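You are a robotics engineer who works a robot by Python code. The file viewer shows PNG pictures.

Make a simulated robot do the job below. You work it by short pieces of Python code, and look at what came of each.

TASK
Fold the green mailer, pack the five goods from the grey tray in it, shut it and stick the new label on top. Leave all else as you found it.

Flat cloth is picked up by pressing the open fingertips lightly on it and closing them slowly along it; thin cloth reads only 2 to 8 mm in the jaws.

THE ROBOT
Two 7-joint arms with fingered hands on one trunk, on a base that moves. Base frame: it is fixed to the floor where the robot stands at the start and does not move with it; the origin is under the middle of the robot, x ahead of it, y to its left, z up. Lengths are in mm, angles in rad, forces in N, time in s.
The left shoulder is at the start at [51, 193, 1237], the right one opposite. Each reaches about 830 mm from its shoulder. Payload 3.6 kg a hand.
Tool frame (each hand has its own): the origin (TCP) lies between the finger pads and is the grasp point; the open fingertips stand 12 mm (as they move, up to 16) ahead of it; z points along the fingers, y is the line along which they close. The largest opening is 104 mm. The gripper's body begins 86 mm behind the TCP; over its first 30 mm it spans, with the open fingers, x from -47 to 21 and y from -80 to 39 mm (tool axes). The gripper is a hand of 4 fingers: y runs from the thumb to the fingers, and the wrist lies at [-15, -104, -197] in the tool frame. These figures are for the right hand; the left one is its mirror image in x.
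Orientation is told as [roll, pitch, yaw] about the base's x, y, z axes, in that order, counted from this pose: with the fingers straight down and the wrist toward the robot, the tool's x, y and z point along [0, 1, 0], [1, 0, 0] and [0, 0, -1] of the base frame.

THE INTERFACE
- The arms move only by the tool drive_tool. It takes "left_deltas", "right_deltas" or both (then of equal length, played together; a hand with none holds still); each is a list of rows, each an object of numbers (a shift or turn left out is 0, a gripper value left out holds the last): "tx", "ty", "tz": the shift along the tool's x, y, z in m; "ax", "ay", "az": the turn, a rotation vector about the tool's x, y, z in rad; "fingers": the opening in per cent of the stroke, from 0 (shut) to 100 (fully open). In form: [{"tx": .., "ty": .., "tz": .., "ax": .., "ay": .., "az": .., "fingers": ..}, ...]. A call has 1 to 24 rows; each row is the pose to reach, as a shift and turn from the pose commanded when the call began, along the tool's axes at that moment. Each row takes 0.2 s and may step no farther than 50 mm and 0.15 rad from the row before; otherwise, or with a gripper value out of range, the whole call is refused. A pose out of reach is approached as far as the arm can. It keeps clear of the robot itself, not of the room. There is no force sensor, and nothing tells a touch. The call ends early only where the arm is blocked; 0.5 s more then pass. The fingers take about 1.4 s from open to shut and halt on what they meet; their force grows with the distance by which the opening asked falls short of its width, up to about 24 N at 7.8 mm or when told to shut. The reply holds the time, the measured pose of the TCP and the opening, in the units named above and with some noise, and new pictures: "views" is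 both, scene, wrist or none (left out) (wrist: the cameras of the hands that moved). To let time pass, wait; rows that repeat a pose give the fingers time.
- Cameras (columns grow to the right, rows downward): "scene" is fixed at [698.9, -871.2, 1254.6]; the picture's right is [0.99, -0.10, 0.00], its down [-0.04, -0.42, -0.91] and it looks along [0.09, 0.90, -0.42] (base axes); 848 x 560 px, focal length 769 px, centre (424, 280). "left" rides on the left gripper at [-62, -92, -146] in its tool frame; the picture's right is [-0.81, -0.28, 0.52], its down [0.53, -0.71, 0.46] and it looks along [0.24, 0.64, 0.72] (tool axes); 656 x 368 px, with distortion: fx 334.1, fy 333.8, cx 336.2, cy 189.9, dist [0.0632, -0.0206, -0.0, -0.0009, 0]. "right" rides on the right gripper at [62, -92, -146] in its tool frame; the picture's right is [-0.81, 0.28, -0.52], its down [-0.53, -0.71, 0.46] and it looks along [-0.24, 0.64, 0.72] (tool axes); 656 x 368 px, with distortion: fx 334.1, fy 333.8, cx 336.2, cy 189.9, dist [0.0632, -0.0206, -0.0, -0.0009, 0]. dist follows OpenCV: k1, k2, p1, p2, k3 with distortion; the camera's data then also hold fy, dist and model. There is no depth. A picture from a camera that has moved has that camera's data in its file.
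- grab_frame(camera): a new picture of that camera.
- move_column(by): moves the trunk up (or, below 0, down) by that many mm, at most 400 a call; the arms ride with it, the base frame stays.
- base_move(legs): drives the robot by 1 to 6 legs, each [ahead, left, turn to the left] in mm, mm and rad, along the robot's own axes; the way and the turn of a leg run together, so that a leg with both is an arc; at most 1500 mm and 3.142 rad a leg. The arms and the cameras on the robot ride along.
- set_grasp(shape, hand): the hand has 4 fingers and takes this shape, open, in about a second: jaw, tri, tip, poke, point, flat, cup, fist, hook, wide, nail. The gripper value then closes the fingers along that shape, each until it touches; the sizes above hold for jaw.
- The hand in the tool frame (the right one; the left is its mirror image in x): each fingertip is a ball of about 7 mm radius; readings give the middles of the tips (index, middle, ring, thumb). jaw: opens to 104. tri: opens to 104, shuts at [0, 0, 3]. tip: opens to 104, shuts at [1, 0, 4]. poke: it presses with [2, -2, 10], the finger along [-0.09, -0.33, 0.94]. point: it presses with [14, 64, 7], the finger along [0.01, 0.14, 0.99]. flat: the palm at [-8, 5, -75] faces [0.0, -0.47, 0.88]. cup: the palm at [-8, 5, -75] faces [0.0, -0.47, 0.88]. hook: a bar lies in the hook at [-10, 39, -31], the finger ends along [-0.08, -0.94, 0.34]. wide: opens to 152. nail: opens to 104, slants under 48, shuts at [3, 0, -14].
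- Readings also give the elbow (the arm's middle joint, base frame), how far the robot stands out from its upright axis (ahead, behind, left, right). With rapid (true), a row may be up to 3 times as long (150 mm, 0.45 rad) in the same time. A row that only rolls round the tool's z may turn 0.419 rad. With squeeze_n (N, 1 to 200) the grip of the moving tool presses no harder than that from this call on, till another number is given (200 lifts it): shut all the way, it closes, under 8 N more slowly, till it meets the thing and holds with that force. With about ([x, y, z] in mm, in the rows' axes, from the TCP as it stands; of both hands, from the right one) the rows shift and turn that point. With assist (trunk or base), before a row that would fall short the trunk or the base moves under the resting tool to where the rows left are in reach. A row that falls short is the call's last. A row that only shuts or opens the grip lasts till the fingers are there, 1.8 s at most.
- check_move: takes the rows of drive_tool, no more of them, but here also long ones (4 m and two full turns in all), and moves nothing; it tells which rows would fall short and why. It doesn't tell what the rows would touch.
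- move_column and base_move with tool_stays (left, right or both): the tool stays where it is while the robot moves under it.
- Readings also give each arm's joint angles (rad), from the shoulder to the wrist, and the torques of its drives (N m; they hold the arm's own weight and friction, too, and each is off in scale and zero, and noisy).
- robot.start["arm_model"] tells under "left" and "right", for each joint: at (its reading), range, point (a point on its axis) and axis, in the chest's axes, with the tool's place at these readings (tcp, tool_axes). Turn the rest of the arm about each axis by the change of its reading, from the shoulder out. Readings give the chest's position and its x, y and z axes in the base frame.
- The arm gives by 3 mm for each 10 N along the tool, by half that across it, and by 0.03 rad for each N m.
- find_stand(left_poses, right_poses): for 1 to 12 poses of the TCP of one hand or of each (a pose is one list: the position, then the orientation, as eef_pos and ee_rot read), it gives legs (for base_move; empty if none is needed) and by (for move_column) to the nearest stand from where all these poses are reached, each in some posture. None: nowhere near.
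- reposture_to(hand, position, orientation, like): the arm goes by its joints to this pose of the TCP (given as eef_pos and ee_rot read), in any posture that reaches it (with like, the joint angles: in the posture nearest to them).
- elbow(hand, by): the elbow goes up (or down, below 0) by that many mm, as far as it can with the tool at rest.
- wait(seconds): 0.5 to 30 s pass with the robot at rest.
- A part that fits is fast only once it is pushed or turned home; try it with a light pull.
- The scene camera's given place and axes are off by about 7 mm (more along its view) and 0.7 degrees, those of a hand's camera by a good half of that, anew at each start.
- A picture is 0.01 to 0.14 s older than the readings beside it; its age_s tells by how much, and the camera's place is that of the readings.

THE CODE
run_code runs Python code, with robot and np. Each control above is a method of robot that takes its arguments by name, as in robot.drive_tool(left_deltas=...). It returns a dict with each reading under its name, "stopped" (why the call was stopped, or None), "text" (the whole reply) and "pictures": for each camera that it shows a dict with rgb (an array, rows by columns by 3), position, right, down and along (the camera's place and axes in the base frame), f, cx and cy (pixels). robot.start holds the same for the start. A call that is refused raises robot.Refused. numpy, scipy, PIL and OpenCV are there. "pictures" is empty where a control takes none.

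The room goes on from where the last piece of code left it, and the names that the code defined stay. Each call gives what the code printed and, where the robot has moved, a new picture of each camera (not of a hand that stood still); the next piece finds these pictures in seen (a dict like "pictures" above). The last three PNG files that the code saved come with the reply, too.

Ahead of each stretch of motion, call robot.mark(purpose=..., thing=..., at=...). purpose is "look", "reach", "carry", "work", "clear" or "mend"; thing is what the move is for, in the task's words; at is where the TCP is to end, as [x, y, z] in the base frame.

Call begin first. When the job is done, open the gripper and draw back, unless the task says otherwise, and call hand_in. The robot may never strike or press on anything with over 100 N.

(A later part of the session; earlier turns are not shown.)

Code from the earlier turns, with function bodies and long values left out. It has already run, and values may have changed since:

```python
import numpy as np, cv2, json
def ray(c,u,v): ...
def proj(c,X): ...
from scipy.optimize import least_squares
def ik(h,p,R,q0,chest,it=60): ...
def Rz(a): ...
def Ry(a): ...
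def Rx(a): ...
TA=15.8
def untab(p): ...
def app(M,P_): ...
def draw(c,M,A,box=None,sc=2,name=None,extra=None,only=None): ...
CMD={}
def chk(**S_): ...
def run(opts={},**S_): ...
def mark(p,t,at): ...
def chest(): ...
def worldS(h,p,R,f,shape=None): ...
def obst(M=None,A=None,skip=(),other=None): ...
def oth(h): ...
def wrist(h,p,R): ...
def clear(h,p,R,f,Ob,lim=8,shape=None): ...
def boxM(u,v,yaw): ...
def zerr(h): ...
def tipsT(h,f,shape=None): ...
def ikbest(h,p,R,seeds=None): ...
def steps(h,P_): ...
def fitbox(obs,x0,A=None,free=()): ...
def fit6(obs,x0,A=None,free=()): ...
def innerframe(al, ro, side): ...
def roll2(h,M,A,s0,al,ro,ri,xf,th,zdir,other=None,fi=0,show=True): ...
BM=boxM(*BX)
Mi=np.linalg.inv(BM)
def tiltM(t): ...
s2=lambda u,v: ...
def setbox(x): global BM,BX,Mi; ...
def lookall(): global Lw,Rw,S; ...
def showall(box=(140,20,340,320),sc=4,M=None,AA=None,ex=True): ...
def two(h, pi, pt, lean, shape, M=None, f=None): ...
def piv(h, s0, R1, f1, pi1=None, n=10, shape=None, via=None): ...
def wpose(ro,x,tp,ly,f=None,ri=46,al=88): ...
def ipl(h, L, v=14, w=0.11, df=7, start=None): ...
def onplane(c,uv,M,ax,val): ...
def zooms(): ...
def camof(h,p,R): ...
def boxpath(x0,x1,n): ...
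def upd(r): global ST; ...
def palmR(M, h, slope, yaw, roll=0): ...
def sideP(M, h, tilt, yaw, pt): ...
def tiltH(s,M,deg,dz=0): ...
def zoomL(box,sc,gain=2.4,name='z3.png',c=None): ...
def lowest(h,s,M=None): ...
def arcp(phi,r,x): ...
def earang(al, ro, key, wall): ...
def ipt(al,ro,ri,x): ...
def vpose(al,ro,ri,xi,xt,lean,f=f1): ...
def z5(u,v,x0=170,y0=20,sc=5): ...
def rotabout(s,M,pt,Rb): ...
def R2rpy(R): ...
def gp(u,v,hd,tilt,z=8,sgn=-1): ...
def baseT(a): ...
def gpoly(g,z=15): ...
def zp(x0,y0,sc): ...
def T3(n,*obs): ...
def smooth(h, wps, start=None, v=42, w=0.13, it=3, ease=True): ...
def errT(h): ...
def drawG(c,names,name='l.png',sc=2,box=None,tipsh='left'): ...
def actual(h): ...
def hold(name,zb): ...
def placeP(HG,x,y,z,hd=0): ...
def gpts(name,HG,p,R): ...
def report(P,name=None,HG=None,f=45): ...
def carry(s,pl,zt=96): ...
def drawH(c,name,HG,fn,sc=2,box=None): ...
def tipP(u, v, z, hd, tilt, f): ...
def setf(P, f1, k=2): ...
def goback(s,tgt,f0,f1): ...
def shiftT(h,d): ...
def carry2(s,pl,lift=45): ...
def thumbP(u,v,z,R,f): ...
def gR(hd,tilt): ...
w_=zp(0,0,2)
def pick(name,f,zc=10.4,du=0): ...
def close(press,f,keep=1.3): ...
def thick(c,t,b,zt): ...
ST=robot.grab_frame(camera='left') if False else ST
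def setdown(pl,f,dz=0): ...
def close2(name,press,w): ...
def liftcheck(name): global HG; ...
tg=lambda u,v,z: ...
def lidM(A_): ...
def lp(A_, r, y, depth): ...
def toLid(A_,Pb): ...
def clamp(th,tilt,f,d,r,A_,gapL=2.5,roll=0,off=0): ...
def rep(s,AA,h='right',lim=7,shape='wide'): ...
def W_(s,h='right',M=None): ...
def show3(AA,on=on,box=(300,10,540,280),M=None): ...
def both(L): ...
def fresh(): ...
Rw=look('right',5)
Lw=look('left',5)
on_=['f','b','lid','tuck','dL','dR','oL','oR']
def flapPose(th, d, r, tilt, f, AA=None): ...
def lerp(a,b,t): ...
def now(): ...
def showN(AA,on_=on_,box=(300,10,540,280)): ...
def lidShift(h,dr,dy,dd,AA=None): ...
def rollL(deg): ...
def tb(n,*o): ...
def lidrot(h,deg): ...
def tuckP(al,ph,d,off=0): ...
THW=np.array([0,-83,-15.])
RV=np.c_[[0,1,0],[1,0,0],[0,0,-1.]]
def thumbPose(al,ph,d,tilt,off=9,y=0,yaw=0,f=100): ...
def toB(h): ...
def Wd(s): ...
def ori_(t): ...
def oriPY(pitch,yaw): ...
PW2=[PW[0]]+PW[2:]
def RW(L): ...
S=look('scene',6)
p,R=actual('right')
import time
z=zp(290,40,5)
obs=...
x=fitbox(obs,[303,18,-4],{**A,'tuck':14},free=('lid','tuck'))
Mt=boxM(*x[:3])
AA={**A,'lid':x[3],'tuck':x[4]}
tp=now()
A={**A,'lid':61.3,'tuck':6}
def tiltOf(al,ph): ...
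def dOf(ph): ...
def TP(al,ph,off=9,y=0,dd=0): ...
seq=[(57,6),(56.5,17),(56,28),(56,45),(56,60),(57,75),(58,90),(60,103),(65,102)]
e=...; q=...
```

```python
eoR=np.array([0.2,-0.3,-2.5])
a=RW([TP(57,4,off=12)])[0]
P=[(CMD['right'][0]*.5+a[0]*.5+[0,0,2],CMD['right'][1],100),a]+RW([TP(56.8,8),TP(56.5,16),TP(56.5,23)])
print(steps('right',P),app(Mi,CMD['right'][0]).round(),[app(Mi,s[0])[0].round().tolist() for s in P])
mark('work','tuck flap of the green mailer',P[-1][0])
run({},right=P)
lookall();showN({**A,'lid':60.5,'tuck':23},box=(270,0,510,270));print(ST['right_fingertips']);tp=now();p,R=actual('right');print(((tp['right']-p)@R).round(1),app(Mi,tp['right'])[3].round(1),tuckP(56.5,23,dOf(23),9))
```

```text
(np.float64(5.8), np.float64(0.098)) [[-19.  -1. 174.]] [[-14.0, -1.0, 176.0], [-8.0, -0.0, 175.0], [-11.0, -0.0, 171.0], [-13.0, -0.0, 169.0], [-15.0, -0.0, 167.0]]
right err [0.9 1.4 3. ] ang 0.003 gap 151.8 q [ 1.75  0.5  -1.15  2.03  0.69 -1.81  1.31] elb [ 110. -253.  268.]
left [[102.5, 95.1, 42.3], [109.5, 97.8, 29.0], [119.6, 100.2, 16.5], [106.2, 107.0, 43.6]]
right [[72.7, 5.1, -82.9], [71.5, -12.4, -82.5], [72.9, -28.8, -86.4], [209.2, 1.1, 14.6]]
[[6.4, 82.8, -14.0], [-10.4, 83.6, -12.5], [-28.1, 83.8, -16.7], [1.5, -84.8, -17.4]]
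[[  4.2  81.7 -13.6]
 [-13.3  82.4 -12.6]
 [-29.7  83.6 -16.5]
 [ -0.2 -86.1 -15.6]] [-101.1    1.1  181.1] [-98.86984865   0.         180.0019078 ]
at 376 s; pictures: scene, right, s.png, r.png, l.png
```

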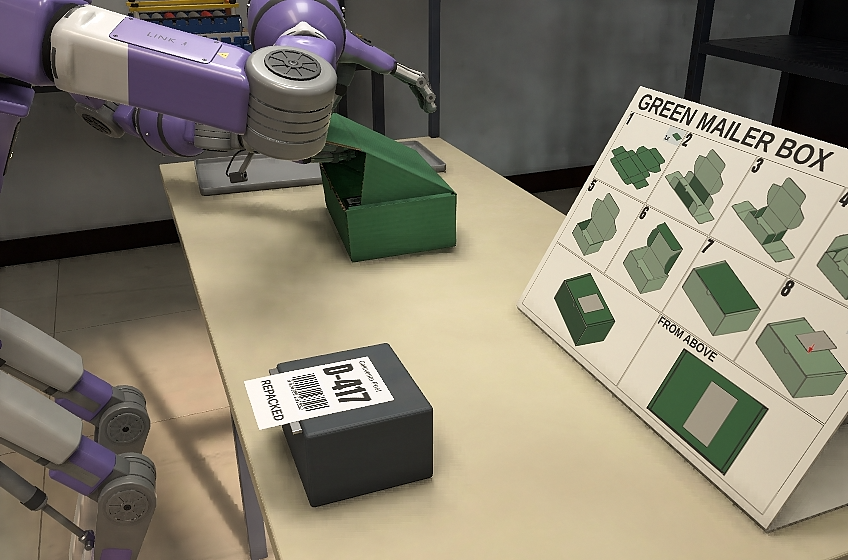

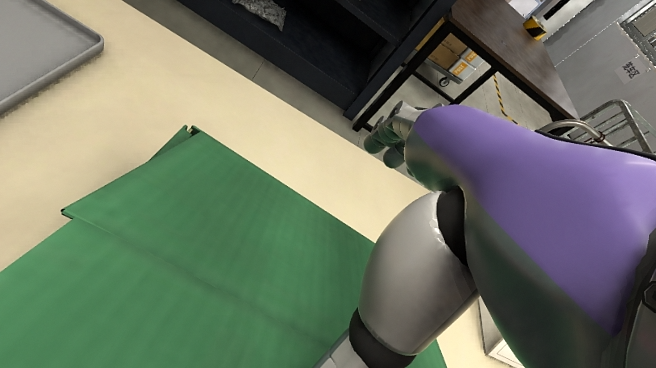

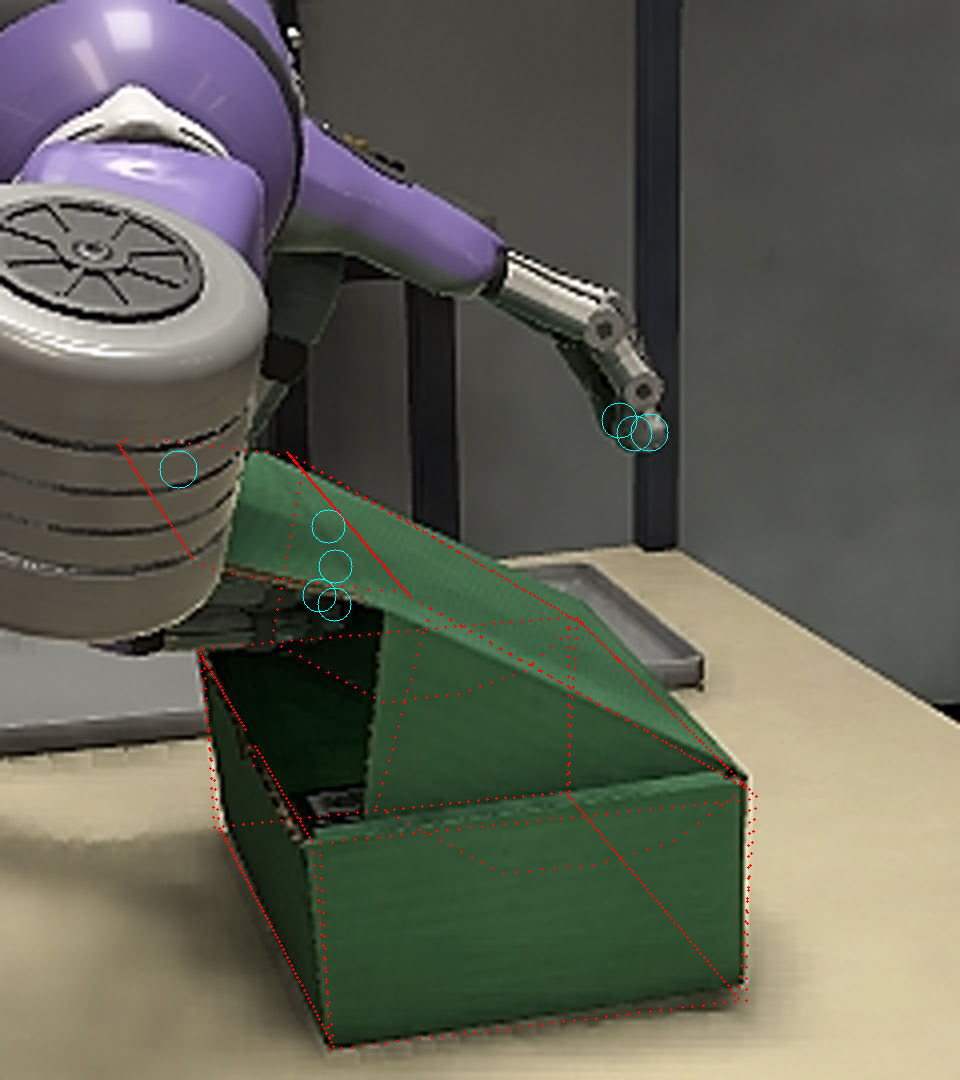

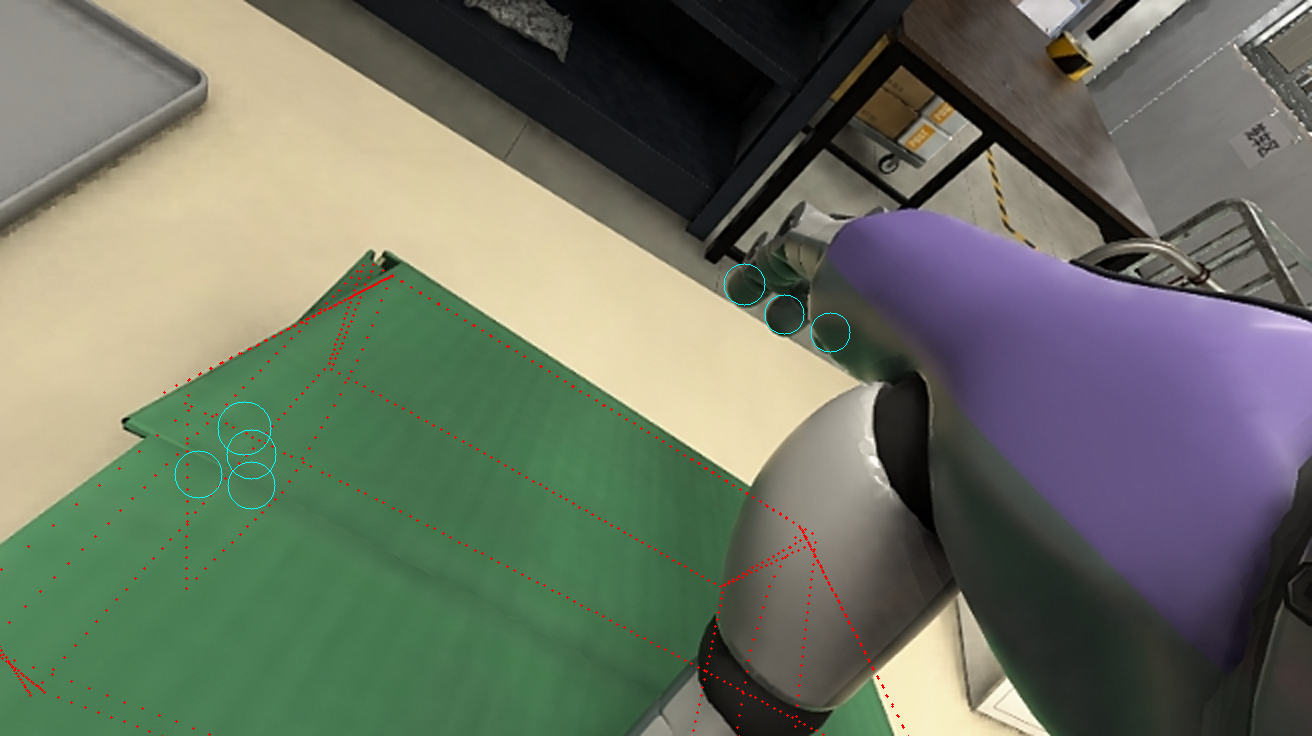

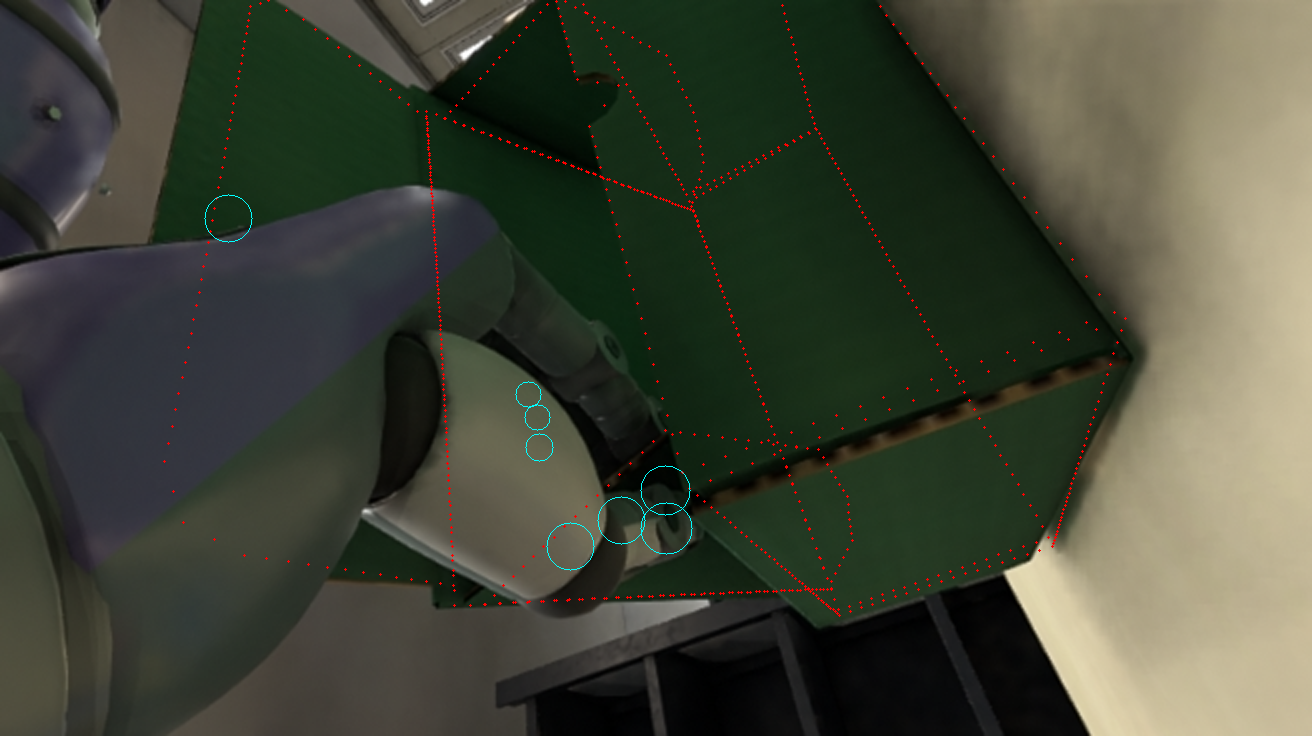

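```python
def ballPose(c,tilt,y=0):
    R=Ry(-tilt)@RV;return (np.array([c[0],y,c[-1]])-R@THW,R,100)
def edgeC(al,ph,tilt,gap=0,over=3):
    sg=np.radians(20+tilt);e=tuckP(al,ph,71,1.0)
    return e+(8+gap)*np.array([-np.sin(sg),0,np.cos(sg)])+over*np.array([-np.cos(sg),0,-np.sin(sg)])
c=edgeC(57,7,33,gap=6);print(c.round(1))
P=RW([ballPose((-98,191),6),ballPose((-101,202),14),ballPose((-110,207),22),ballPose((-119,204),29),ballPose(c,33)])
print(steps('right',P));chk(right=P)
mark('work','tuck flap of the green mailer',P[-1][0])
run({},right=P)
lookall();showN({**A,'lid':61,'tuck':7},box=(270,0,510,270));tp=now();print(app(Mi,tp['right'])[3].round(1))
```

```text
[-119.9    0.   197.4]
(np.float64(23.0), np.float64(0.14))
5 rows: every row is in reach
right fingertips at the last pose, as now bent (base frame): [[770.0, 267.0, 1087.0], [774.0, 251.0, 1087.0], [776.0, 234.0, 1091.0], [632.0, 237.0, 997.0]]
right err [-0.2  0.6  1.5] ang 0.012 gap 151.8 q [ 1.81  0.52 -1.37  2.39  0.16 -1.98  1.48] elb [ 111. -256.  278.]
left [[104.2, 95.3, 41.1], [109.9, 96.9, 28.1], [118.6, 99.8, 13.5], [106.9, 106.8, 40.5]]
right [[166.0, 5.0, -140.5], [165.2, -11.5, -141.0], [168.4, -28.6, -143.7], [233.4, -0.3, 11.7]]
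[-120.7   -0.3  195.1]
at 378 s; pictures: scene, right, s.png, r.png, l.png
```

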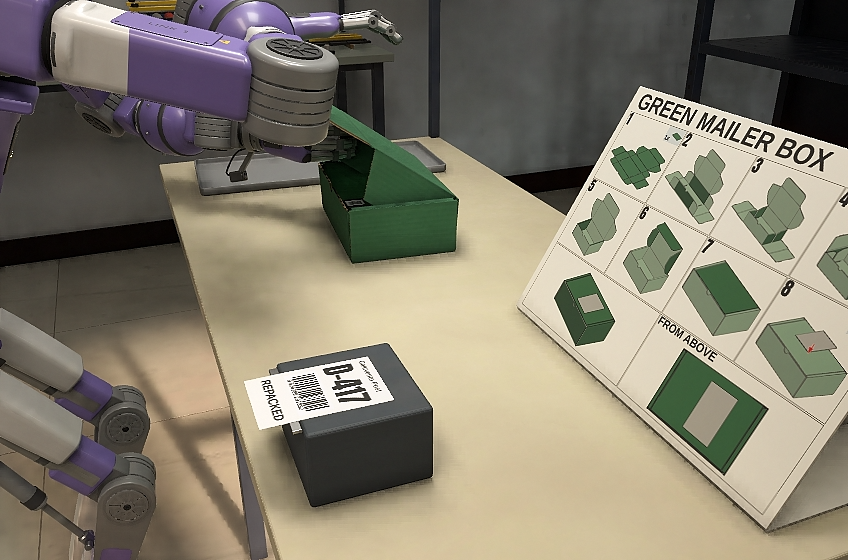

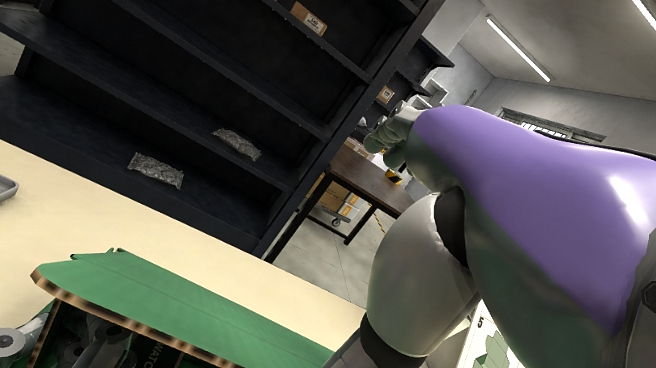

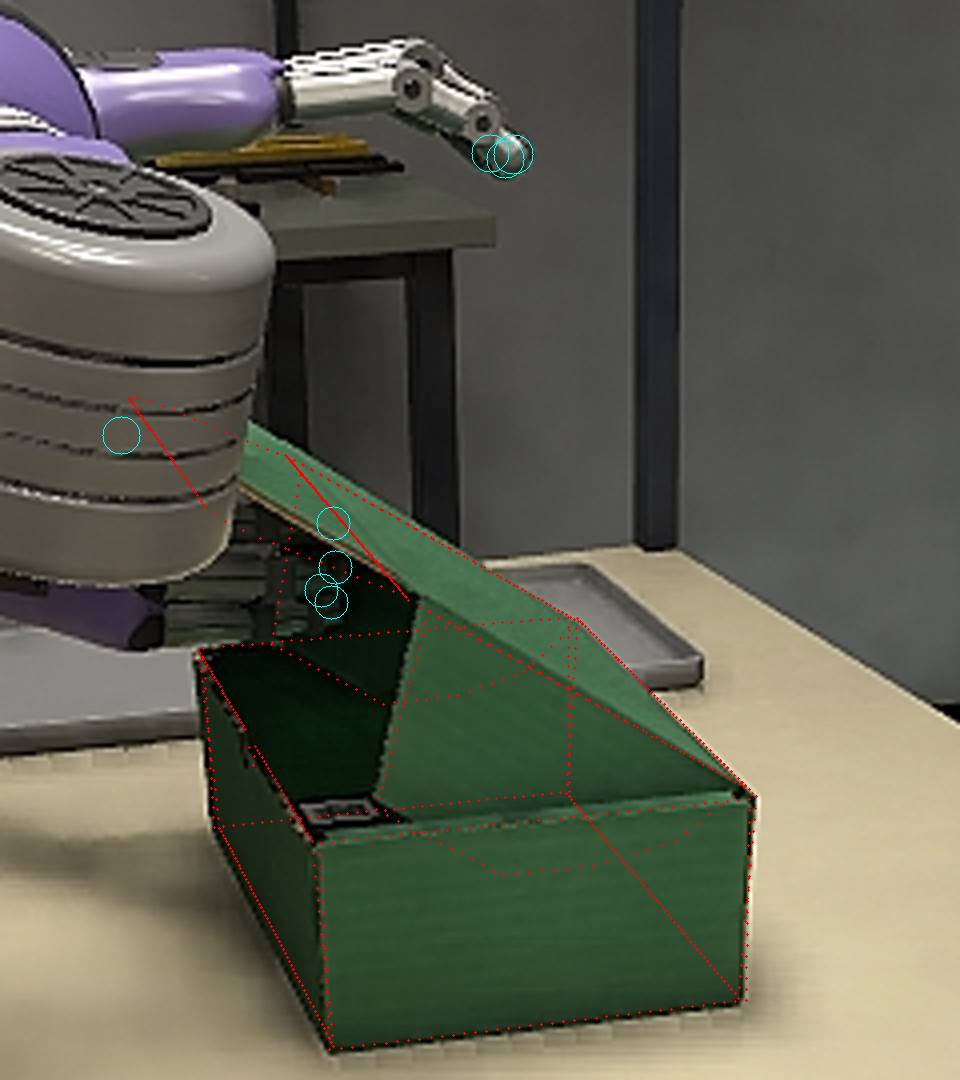

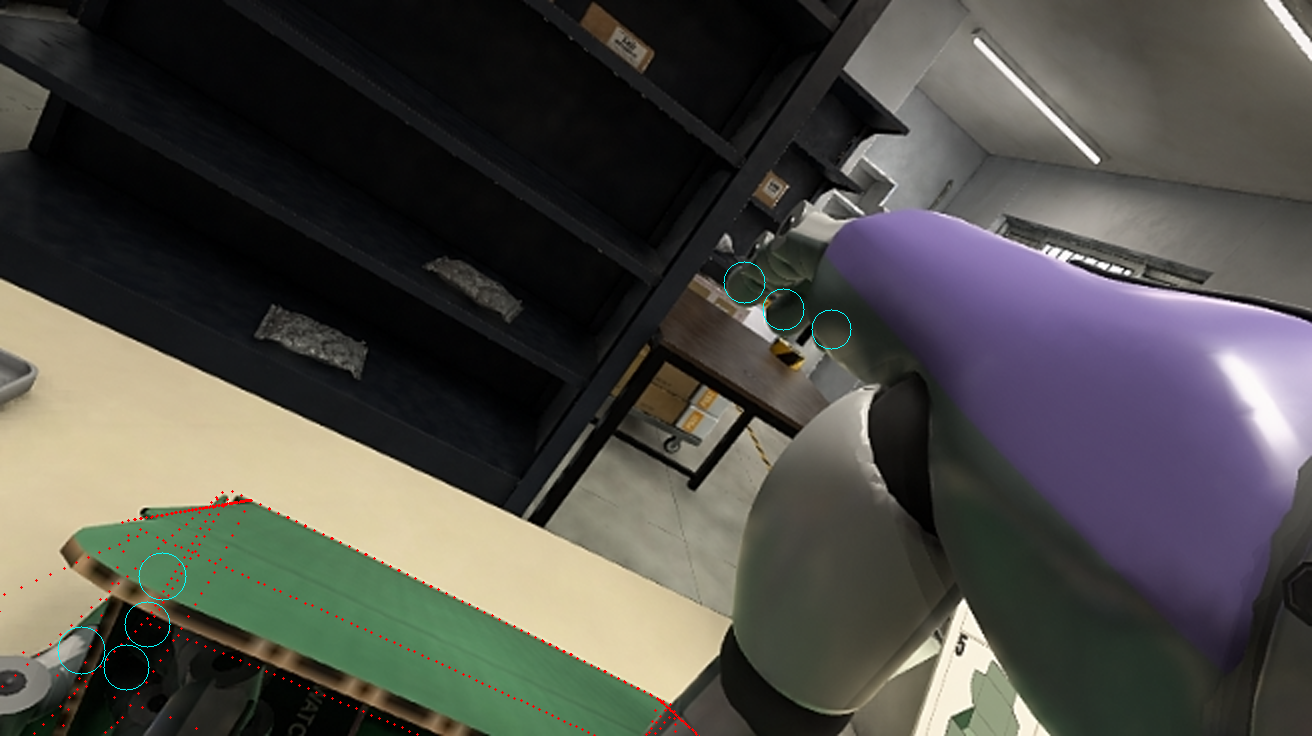

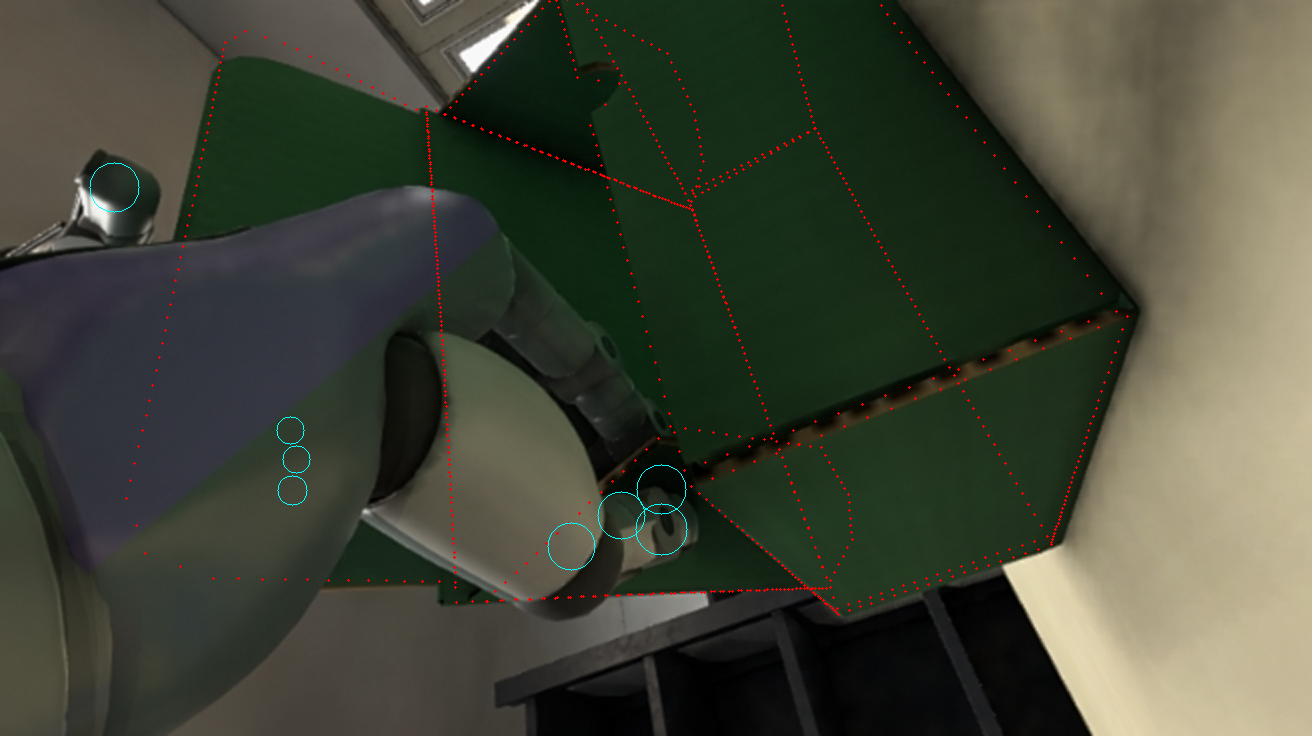

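```python
def yline(obs):
    # line parallel to box y through (x,z), seen at these pixels
    def rs(v):
        r=[]
        for c,uv in obs:
            o,d=ray(c,*uv);o=app(Mi,o)[0];d=Mi[:3,:3]@d;d2=d[[0,2]]/np.linalg.norm(d[[0,2]]);w=v-o[[0,2]];r.append(w[0]*d2[1]-w[1]*d2[0])
        return r
    so=least_squares(rs,[-100,150.]);return so.x.round(1),np.round(so.fun,1)
print(yline([(Rw,w_(150,606)),(Rw,w_(290,662)),(Rw,w_(370,694)),(Rw,w_(455,730)),(Lw,w_(212,78)),(Lw,w_(195,155)),(Lw,w_(176,237))]))
print(tuckP(57,0,71),tuckP(57,0,0))
Mt=BM;tb('creaseL',(Rw,*w_(143,513)),(Lw,*w_(440,603)));tb('creaseR',(S,*zp(270,0,4)(402,592)),(Lw,*w_(420,110)))
zoomL((0,40,140,150),7,2.2,'l.png',Lw)
```

```text
(array([-99.9, 201.7]), array([-0.3, -0.1,  0.2,  0.3, -0.2, -0. ,  0.2]))
[-103.08818966    0.          198.04826819] [-43.54257934   0.         159.3788967 ]
creaseL [[-41.6 107.2 162.8]] [0.8, 0.8]
creaseR [[ -43.3 -106.5  159.9]] [0.1, 0.1]
at 378 s; pictures: l.png
```

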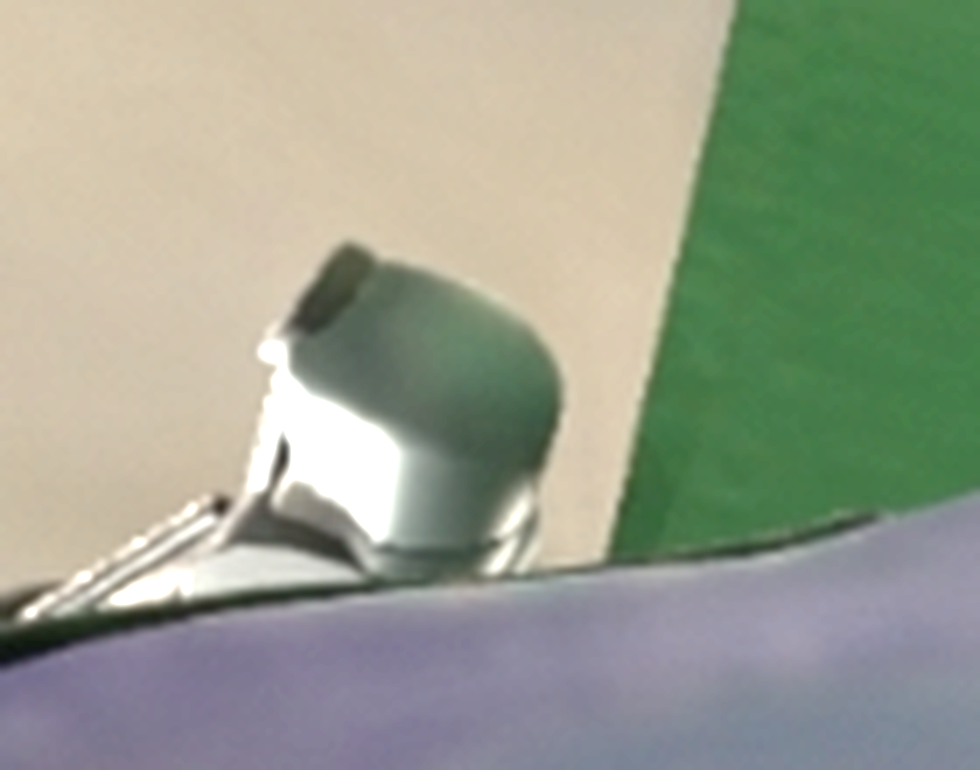

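```python
z=zp(290,40,5);p_=PW2[-1][0]+Rz(TA)@np.array([1.9,-0.2,2.1]);R_=PW2[-1][1];Mh=np.eye(4);Mh[:3,:3]=R_;Mh[:3,3]=p_
for nm,uv,xx in (('IP',(288,246),0),('MCP',(362,150),-2),('meta',(420,30),-4),('ringPIP',(764,178),-38),('ringDIP',(794,263),-36)):
    print(nm,onplane(S,z(*uv),Mh,0,xx).round(1))
print(z(*[0,0]),proj(S,p_+R_@np.array([1,-83,-15.])))
# left stop pose
RLs=np.c_[[1,0,0],[0,-1,0],[0,0,-1.]]
def stopPose(x,y,z_,tilt=5,lean=10,f=30): return (np.array([x,y,z_],float),Rx(-lean)@Ry(-tilt)@RLs,f)
AA={**A,'lid':60,'tuck':0,'dL':91}
for s in (stopPose(100,70,62),stopPose(100,70,62,0,0),stopPose(100,70,62,5,10,45),stopPose(100,80,62,5,15,0)):
    w=Wd(s);print((tipsT('left',s[2],'wide')@s[1].T+s[0]).round().tolist(),clear('left',*w,obst(BM,AA,other=oth('right')),10),ikbest('left',w[0],w[1],[ST['left_joint angles'],[1.85,.65,-1.17,1.66,1.41,-1.09,-.64]]))
```

```text
IP [  0.  -64.4 -22.2]
MCP [ -2.  -45.7 -51.2]
meta [ -4.  -32.6 -86. ]
ringPIP [-38.   64.4 -57.7]
ringDIP [-36.   78.4 -33.9]
(289.6, 39.6) [[334.06175022  92.80811995]]
[[94.0, 40.0, 63.0], [111.0, 40.0, 64.0], [127.0, 40.0, 70.0], [100.0, 100.0, 54.0]] W588 b:f0_6 2, lid:f0_6 2, dL:th_5 9 [ 1.75  0.12 -0.95  0.51  1.72 -1.34 -1.51] e0/0.00 m0.47 j4 W588 elb[138. 275. 266.]
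[[94.0, 40.0, 58.0], [111.0, 40.0, 58.0], [127.0, 39.0, 62.0], [100.0, 101.0, 59.0]] W604 b:f0_5 2, lid:f0_5 2 [ 1.91 -0.1  -1.04  0.08  1.66 -1.42 -1.59] e7/0.00 m0.04 j4 W604 elb[142. 205. 313.]
[[94.0, 29.0, 65.0], [111.0, 29.0, 66.0], [128.0, 29.0, 72.0], [100.0, 111.0, 52.0]] W588 b:f0_7 2, lid:f0_7 2, bL:th_6 7, dL:th_5 9 [ 1.75  0.12 -0.95  0.51  1.72 -1.34 -1.51] e0/0.00 m0.47 j4 W588 elb[138. 275. 266.]
[[94.0, 72.0, 59.0], [111.0, 72.0, 61.0], [127.0, 73.0, 66.0], [100.0, 87.0, 57.0]] W593 b:f0_6 1, lid:f0_6 1, dL:th_5 8 [ 1.74  0.12 -0.85  0.43  1.74 -1.37 -1.6 ] e0/0.00 m0.39 j4 W593 elb[137. 276. 264.]
at 378 s; pictures: none, as the robot has not moved
```

```python
eoR=np.array([0.8,0.0,-1.0])
P=RW([ballPose((-119,205),27),ballPose((-113,211),20),ballPose((-108,210),13),ballPose((-105.5,204),10)])
print(steps('right',P));chk(right=P)
mark('work','tuck flap of the green mailer',P[-1][0])
run({},right=P)
lookall();showN({**A,'lid':60,'tuck':3},box=(270,0,510,270));tp=now();print(app(Mi,tp['right'])[3].round(1),ST['right_fingertips'][3])
```

```text
(np.float64(12.8), np.float64(0.122))
4 rows: every row is in reach
right fingertips at the last pose, as now bent (base frame): [[808.0, 274.0, 1034.0], [812.0, 258.0, 1033.0], [816.0, 241.0, 1037.0], [649.0, 239.0, 1005.0]]
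right err [-1.5  0.1  2.7] ang 0.007 gap 151.8 q [ 1.8   0.5  -1.15  2.13  0.62 -1.88  1.35] elb [ 115. -253.  283.]
left [[102.0, 95.4, 46.8], [108.2, 96.9, 31.7], [117.9, 97.7, 15.3], [105.8, 107.0, 44.5]]
right [[106.8, 4.8, -115.2], [105.4, -11.7, -115.0], [107.0, -29.1, -118.7], [226.9, 0.1, -0.5]]
[-1.064e+02  1.000e-01  2.051e+02] [0.0, -83.6, -16.2]
at 379 s; pictures: scene, right, s.png, r.png, l.png
```

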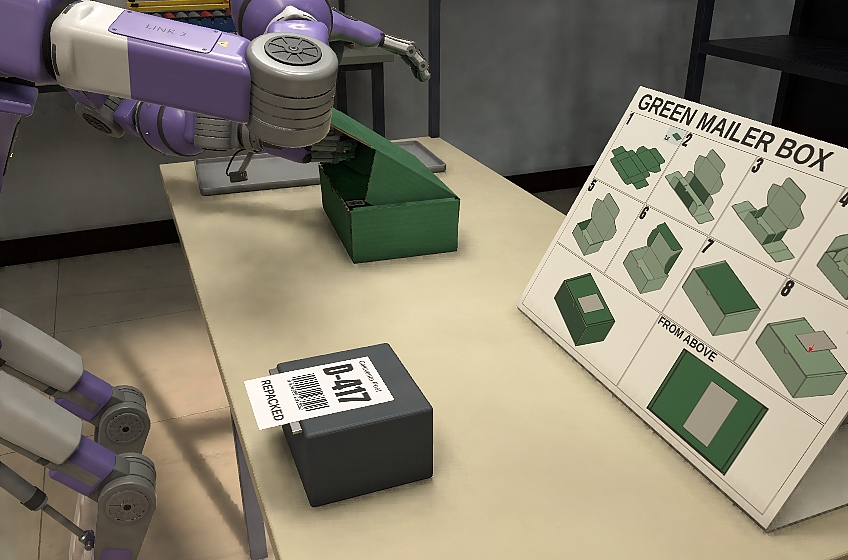

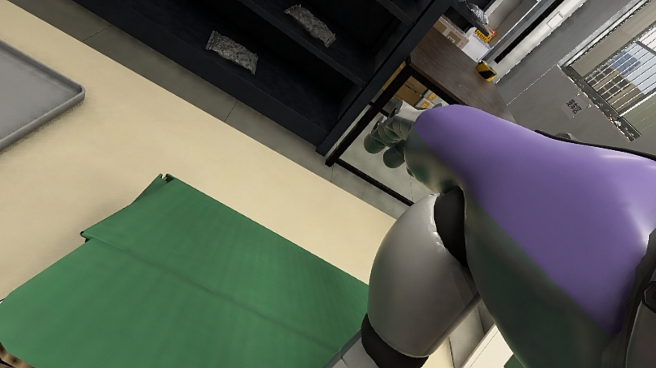

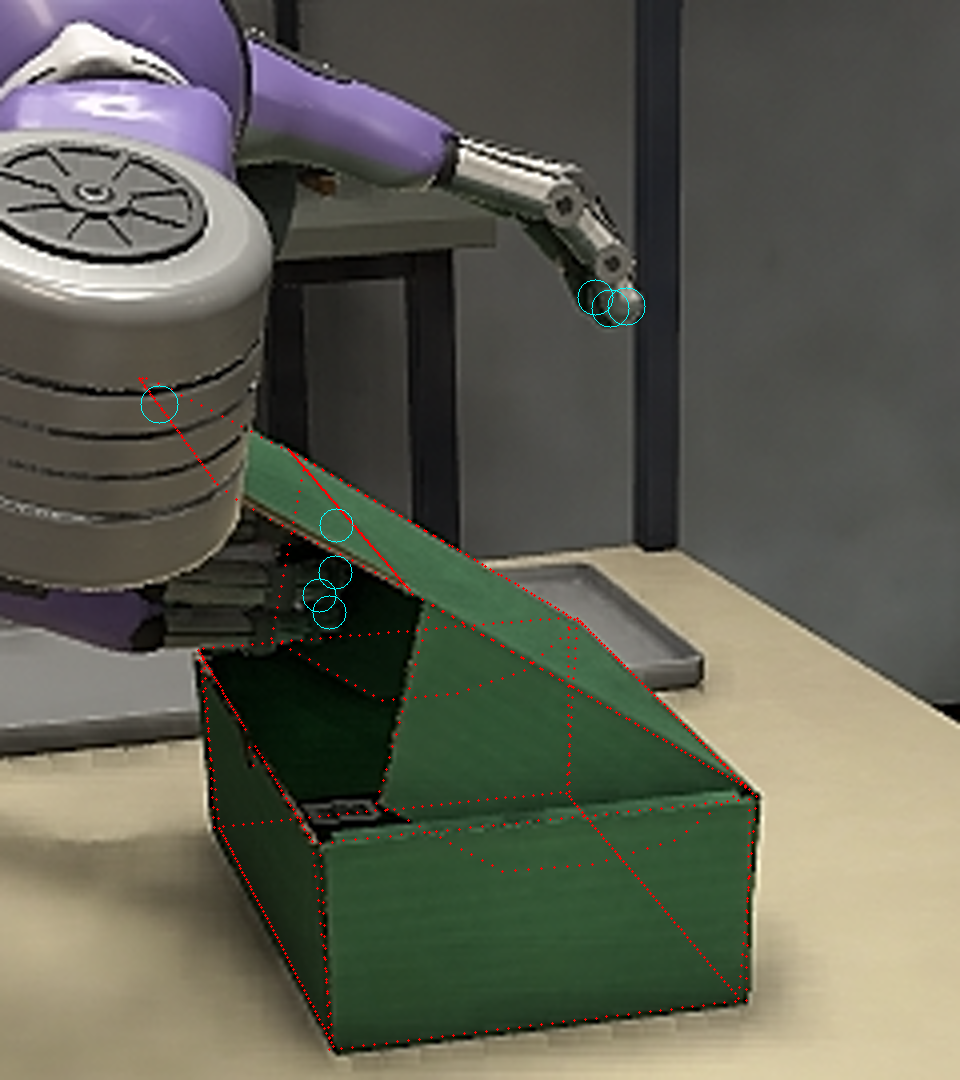

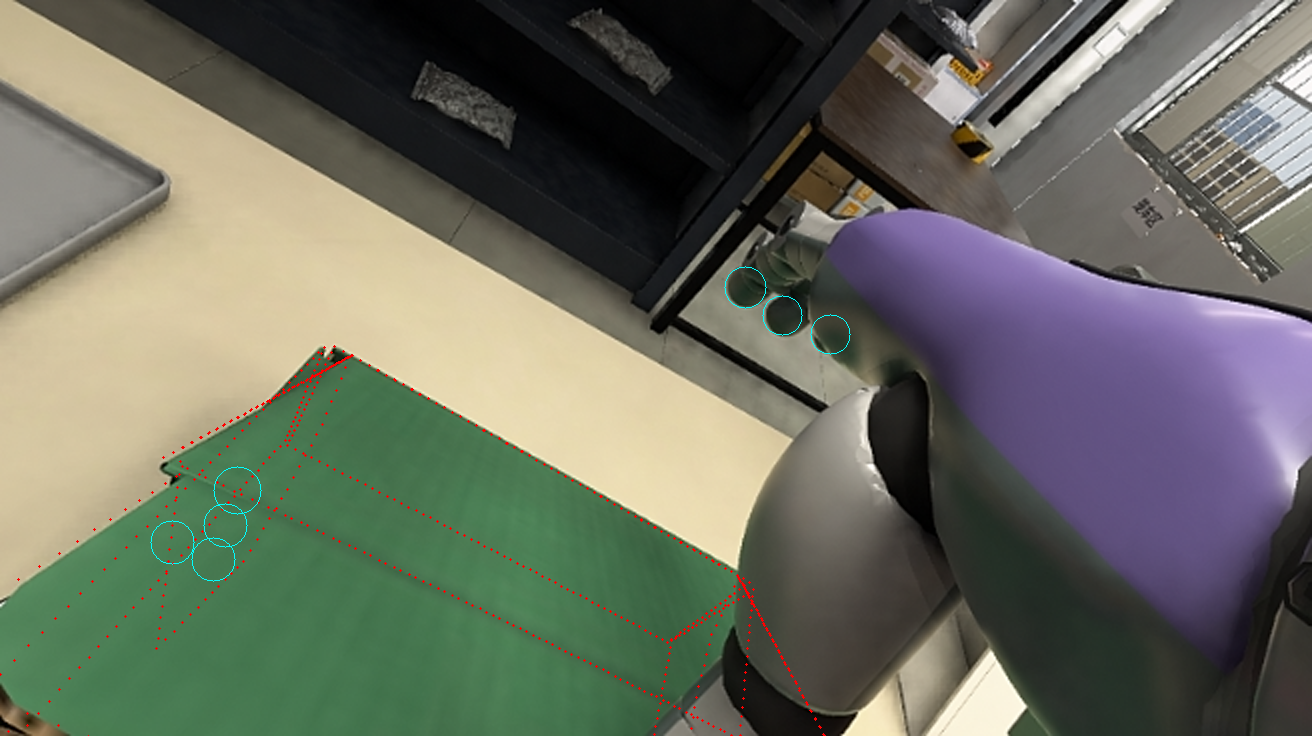

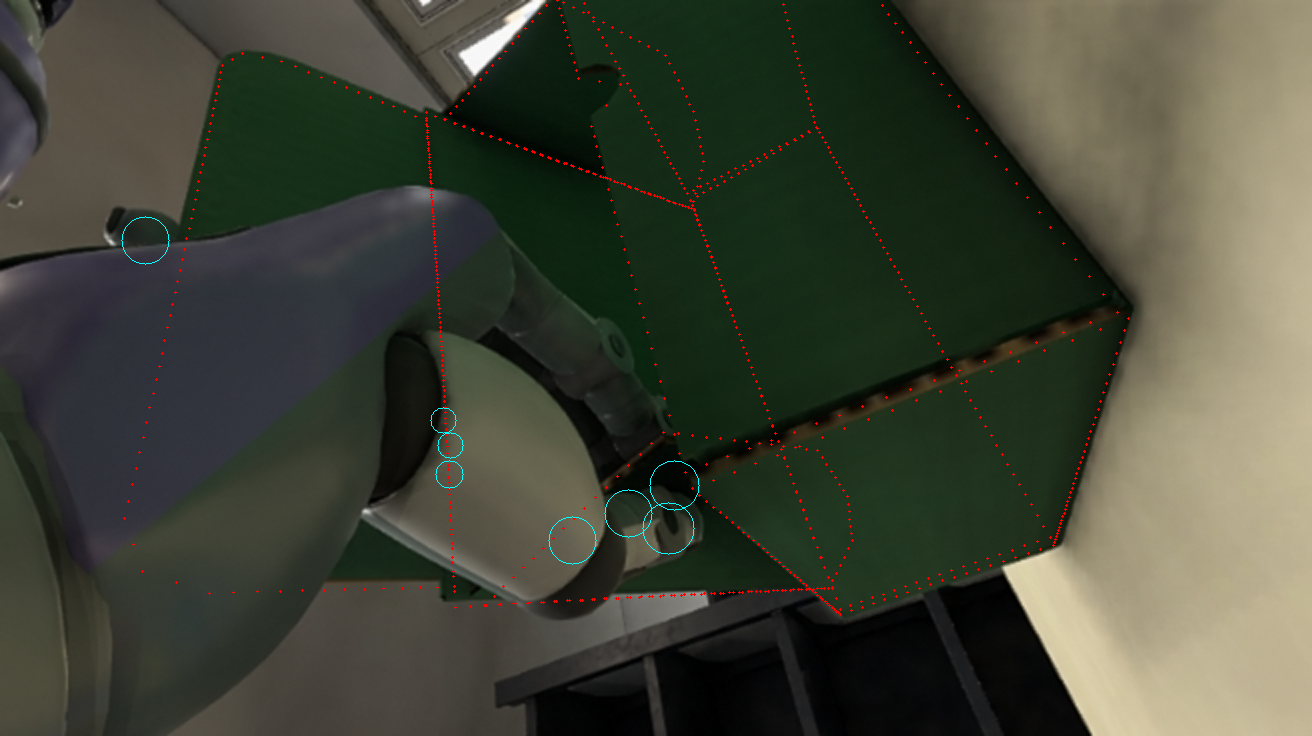

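```python
setbox([304.6,17.2,-4.7])
AA={**A,'lid':60.5,'tuck':3,'dL':91,'dR':91}
s0=(app(Mi,actual('left')[0])[0],BM[:3,:3].T@CMD['left'][1],25);eL=CMD['left'][0]-actual('left')[0];print(s0[0].round(1),s0[1].round(2),eL.round(1))
def stopAt(yi,zi,tilt,lean,gap,yaw=0):
    R=Rz(yaw)@Rx(-lean)@Ry(-tilt)@RLs;p=np.array([130,yi,zi])-R@tipsT('left',100,'wide')[0]
    Ob={k:v for k,v in obst(np.eye(4),AA).items() if k in('b','lid')}
    for t in np.arange(0,60,.25):
        Q,r_,lab=worldS('left',p-[t,0,0],R,100,'wide');d=np.minimum(*[fn(Q) for fn in Ob.values()])-r_-1.5
        if d.min()<gap: break
    return (p-[t,0,0],R,100),lab[d.argmin()]
for a in ((45,60,20,5),(45,60,25,10),(40,60,20,0)):
    s,lb=stopAt(*a,1);w=Wd(s);print(lb,s[0].round(),(tipsT('left',100,'wide')@s[1].T+s[0]).round().tolist(),clear('left',*w,obst(BM,AA,other=oth('right')),25),ikbest('left',w[0],w[1],[[1.85,.65,-1.17,1.66,1.41,-1.09,-.64]]))
STOP,_=stopAt(42,60,22,5,1)
zt=s0[1][:,2]
def oL(t): return lerp(s0,STOP,t)[1]
wps=[(s0[0]-zt*30+[0,4,1],s0[1],25),(s0[0]-zt*60+[0,10,2],s0[1],25),(np.array([-84,175,118.]),oL(.03),22),(np.array([-10,205,125.]),oL(.35),40),(np.array([85,225,105.]),oL(.8),90),(STOP[0]+[24,70,16],STOP[1],100),(STOP[0]+[14,8,3],STOP[1],100),STOP]
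PB=[(s0[0],s0[1],25)]+smooth('left',wps,start=s0,v=42,w=.14)
Ob=obst(BM,AA,other=oth('right'));q=ST['left_joint angles']
for s in PB:
    w=Wd(s);q,e,mg,P_=ik('left',w[0],w[1],q,chest(),40)
    print(s[0].round(),round(s[2]),clear('left',*w,Ob,16),q.round(1),'e%.0f'%e)
PW=[Wd(s) for s in PB];PW=[(p+eL*max(0,1-i/8),R,f) for i,(p,R,f) in enumerate(PW)]
print(steps('left',PW));chk(left=PW)
```

```text
[-30.8 101.4 103.3] [[ 0.11  0.12  0.99]
 [ 0.11 -0.99  0.1 ]
 [ 0.99  0.09 -0.12]] [ 0.1 -0.3  0. ]
f0_5 [113. 126.  42.] [[103.0, 45.0, 60.0], [119.0, 45.0, 64.0], [135.0, 48.0, 72.0], [108.0, 210.0, 49.0]] W545 b:f0_5 2, lid:f0_5 2, dL:f0_0 13, iL:f0_0 23 [ 1.59  0.36 -0.92  0.92  1.58 -1.13 -1.49] e0/0.00 m0.76 j2 W545 elb[109. 348. 226.]
f0_4 [119. 124.  36.] [[108.0, 45.0, 60.0], [124.0, 46.0, 66.0], [138.0, 50.0, 74.0], [112.0, 208.0, 35.0]] W539 b:f0_4 2, lid:f0_4 2, bL:f0_0 18, dL:f0_0 6, oL:f0_0 17, iL:f0_0 15 [ 1.51  0.37 -0.82  0.96  1.6  -1.06 -1.59] e0/0.00 m0.77 j2 W539 elb[ 97. 354. 205.]
f0_5 [113. 122.  49.] [[103.0, 40.0, 60.0], [119.0, 40.0, 64.0], [135.0, 42.0, 72.0], [108.0, 205.0, 63.0]] W539 b:f0_5 2, lid:f0_5 2, dL:f0_0 21 [ 1.64  0.36 -1.01  0.97  1.54 -1.12 -1.4 ] e0/0.00 m0.76 j2 W539 elb[115. 348. 237.]
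[-31. 101. 103.] 25 W297 f:f0_2 13, lid:f2_9 4, tuck:f2_5 11, dL:th_6 10, oL:th_9 15 [ 0.8  0.8 -0.9  2.2 -0.6 -0.5 -0.1] e0
[-54. 102. 107.] 25 W280 lid:f2_9 14, tuck:f2_9 15, dL:th_9 12 [ 0.8  0.8 -0.9  2.2 -0.6 -0.5 -0.1] e0
[-87. 118. 113.] 24 W254  [ 0.7  0.9 -0.9  2.4 -0.7 -0.5 -0.1] e0
[-82. 159. 117.] 24 W257  [ 0.6  1.  -0.8  2.4 -0.7 -0.4  0. ] e0
[-56. 186. 121.] 29 W269  [ 0.8  1.2 -0.9  2.3 -0.3 -0.3 -0. ] e0
[-26. 198. 122.] 37 W293  [ 1.2  1.2 -1.1  2.2  0.1 -0.3 -0.2] e0
[  2. 207. 121.] 48 W329  [ 1.7  1.2 -1.5  2.1  0.7 -0.2 -0.6] e0
[ 30. 213. 117.] 61 W374  [ 1.8  1.1 -1.6  1.9  1.5 -0.3 -1.2] e0
[ 58. 218. 110.] 75 W424  [ 1.7  1.  -1.3  1.7  1.7 -0.6 -1.4] e0
[ 87. 218.  99.] 88 W479  [ 1.6  0.8 -1.1  1.4  1.8 -0.9 -1.5] e0
[117. 205.  77.] 96 W534  [ 1.6  0.6 -0.9  1.   1.7 -1.1 -1.6] e0
[134. 175.  56.] 100 W564  [ 1.7  0.4 -0.9  0.8  1.6 -1.2 -1.7] e0
[127. 135.  46.] 100 W552 b:f0_4 15, lid:f0_4 15 [ 1.6  0.3 -0.9  0.9  1.6 -1.1 -1.6] e0
[115. 123.  43.] 100 W538 b:f0_5 2, lid:f0_5 2, dL:f0_0 13 [ 1.6  0.4 -0.9  1.   1.5 -1.1 -1.5] e0
(np.float64(41.6), np.float64(0.14))
14 rows: every row is in reach
left fingertips at the last pose, as now bent (base frame): [[837.0, 394.0, 837.0], [852.0, 396.0, 842.0], [869.0, 399.0, 850.0], [839.0, 406.0, 839.0]]
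at 379 s; pictures: scene
```

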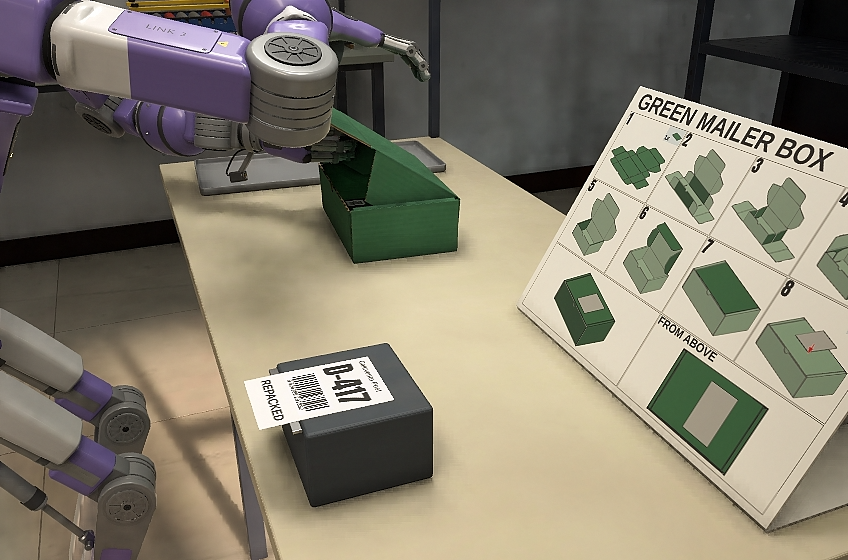

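```python
PW[0]=(CMD['left'][0],CMD['left'][1],25)
mark('reach','rear wall of the green mailer',PW[-1][0])
run({},left=PW)
lookall();showN(AA,box=(270,0,510,270));tp=now();print(app(Mi,tp['right'])[3].round(1),app(Mi,tp['left']).round(1))
```

```text
left err [-2.2 -1.8 -1.6] ang 0.017 gap 151.7 q [ 1.9   0.45 -1.69  0.96  2.3  -0.79 -1.65] elb [125. 368. 295.]
left [[-28.6, 40.4, 3.6], [-39.2, 39.3, -9.5], [-44.8, 39.7, -25.2], [-40.6, 205.3, 11.2]]
right [[106.4, 4.7, -115.7], [105.2, -11.8, -115.4], [106.9, -29.2, -119.1], [226.2, 1.0, -1.7]]
[-106.2    1.   204.1] [[103.3  40.4  59.1]
 [119.4  39.3  64.1]
 [132.7  39.7  74.1]
 [109.2 205.3  46.1]]
at 385 s; pictures: scene, left, s.png, r.png, l.png
```

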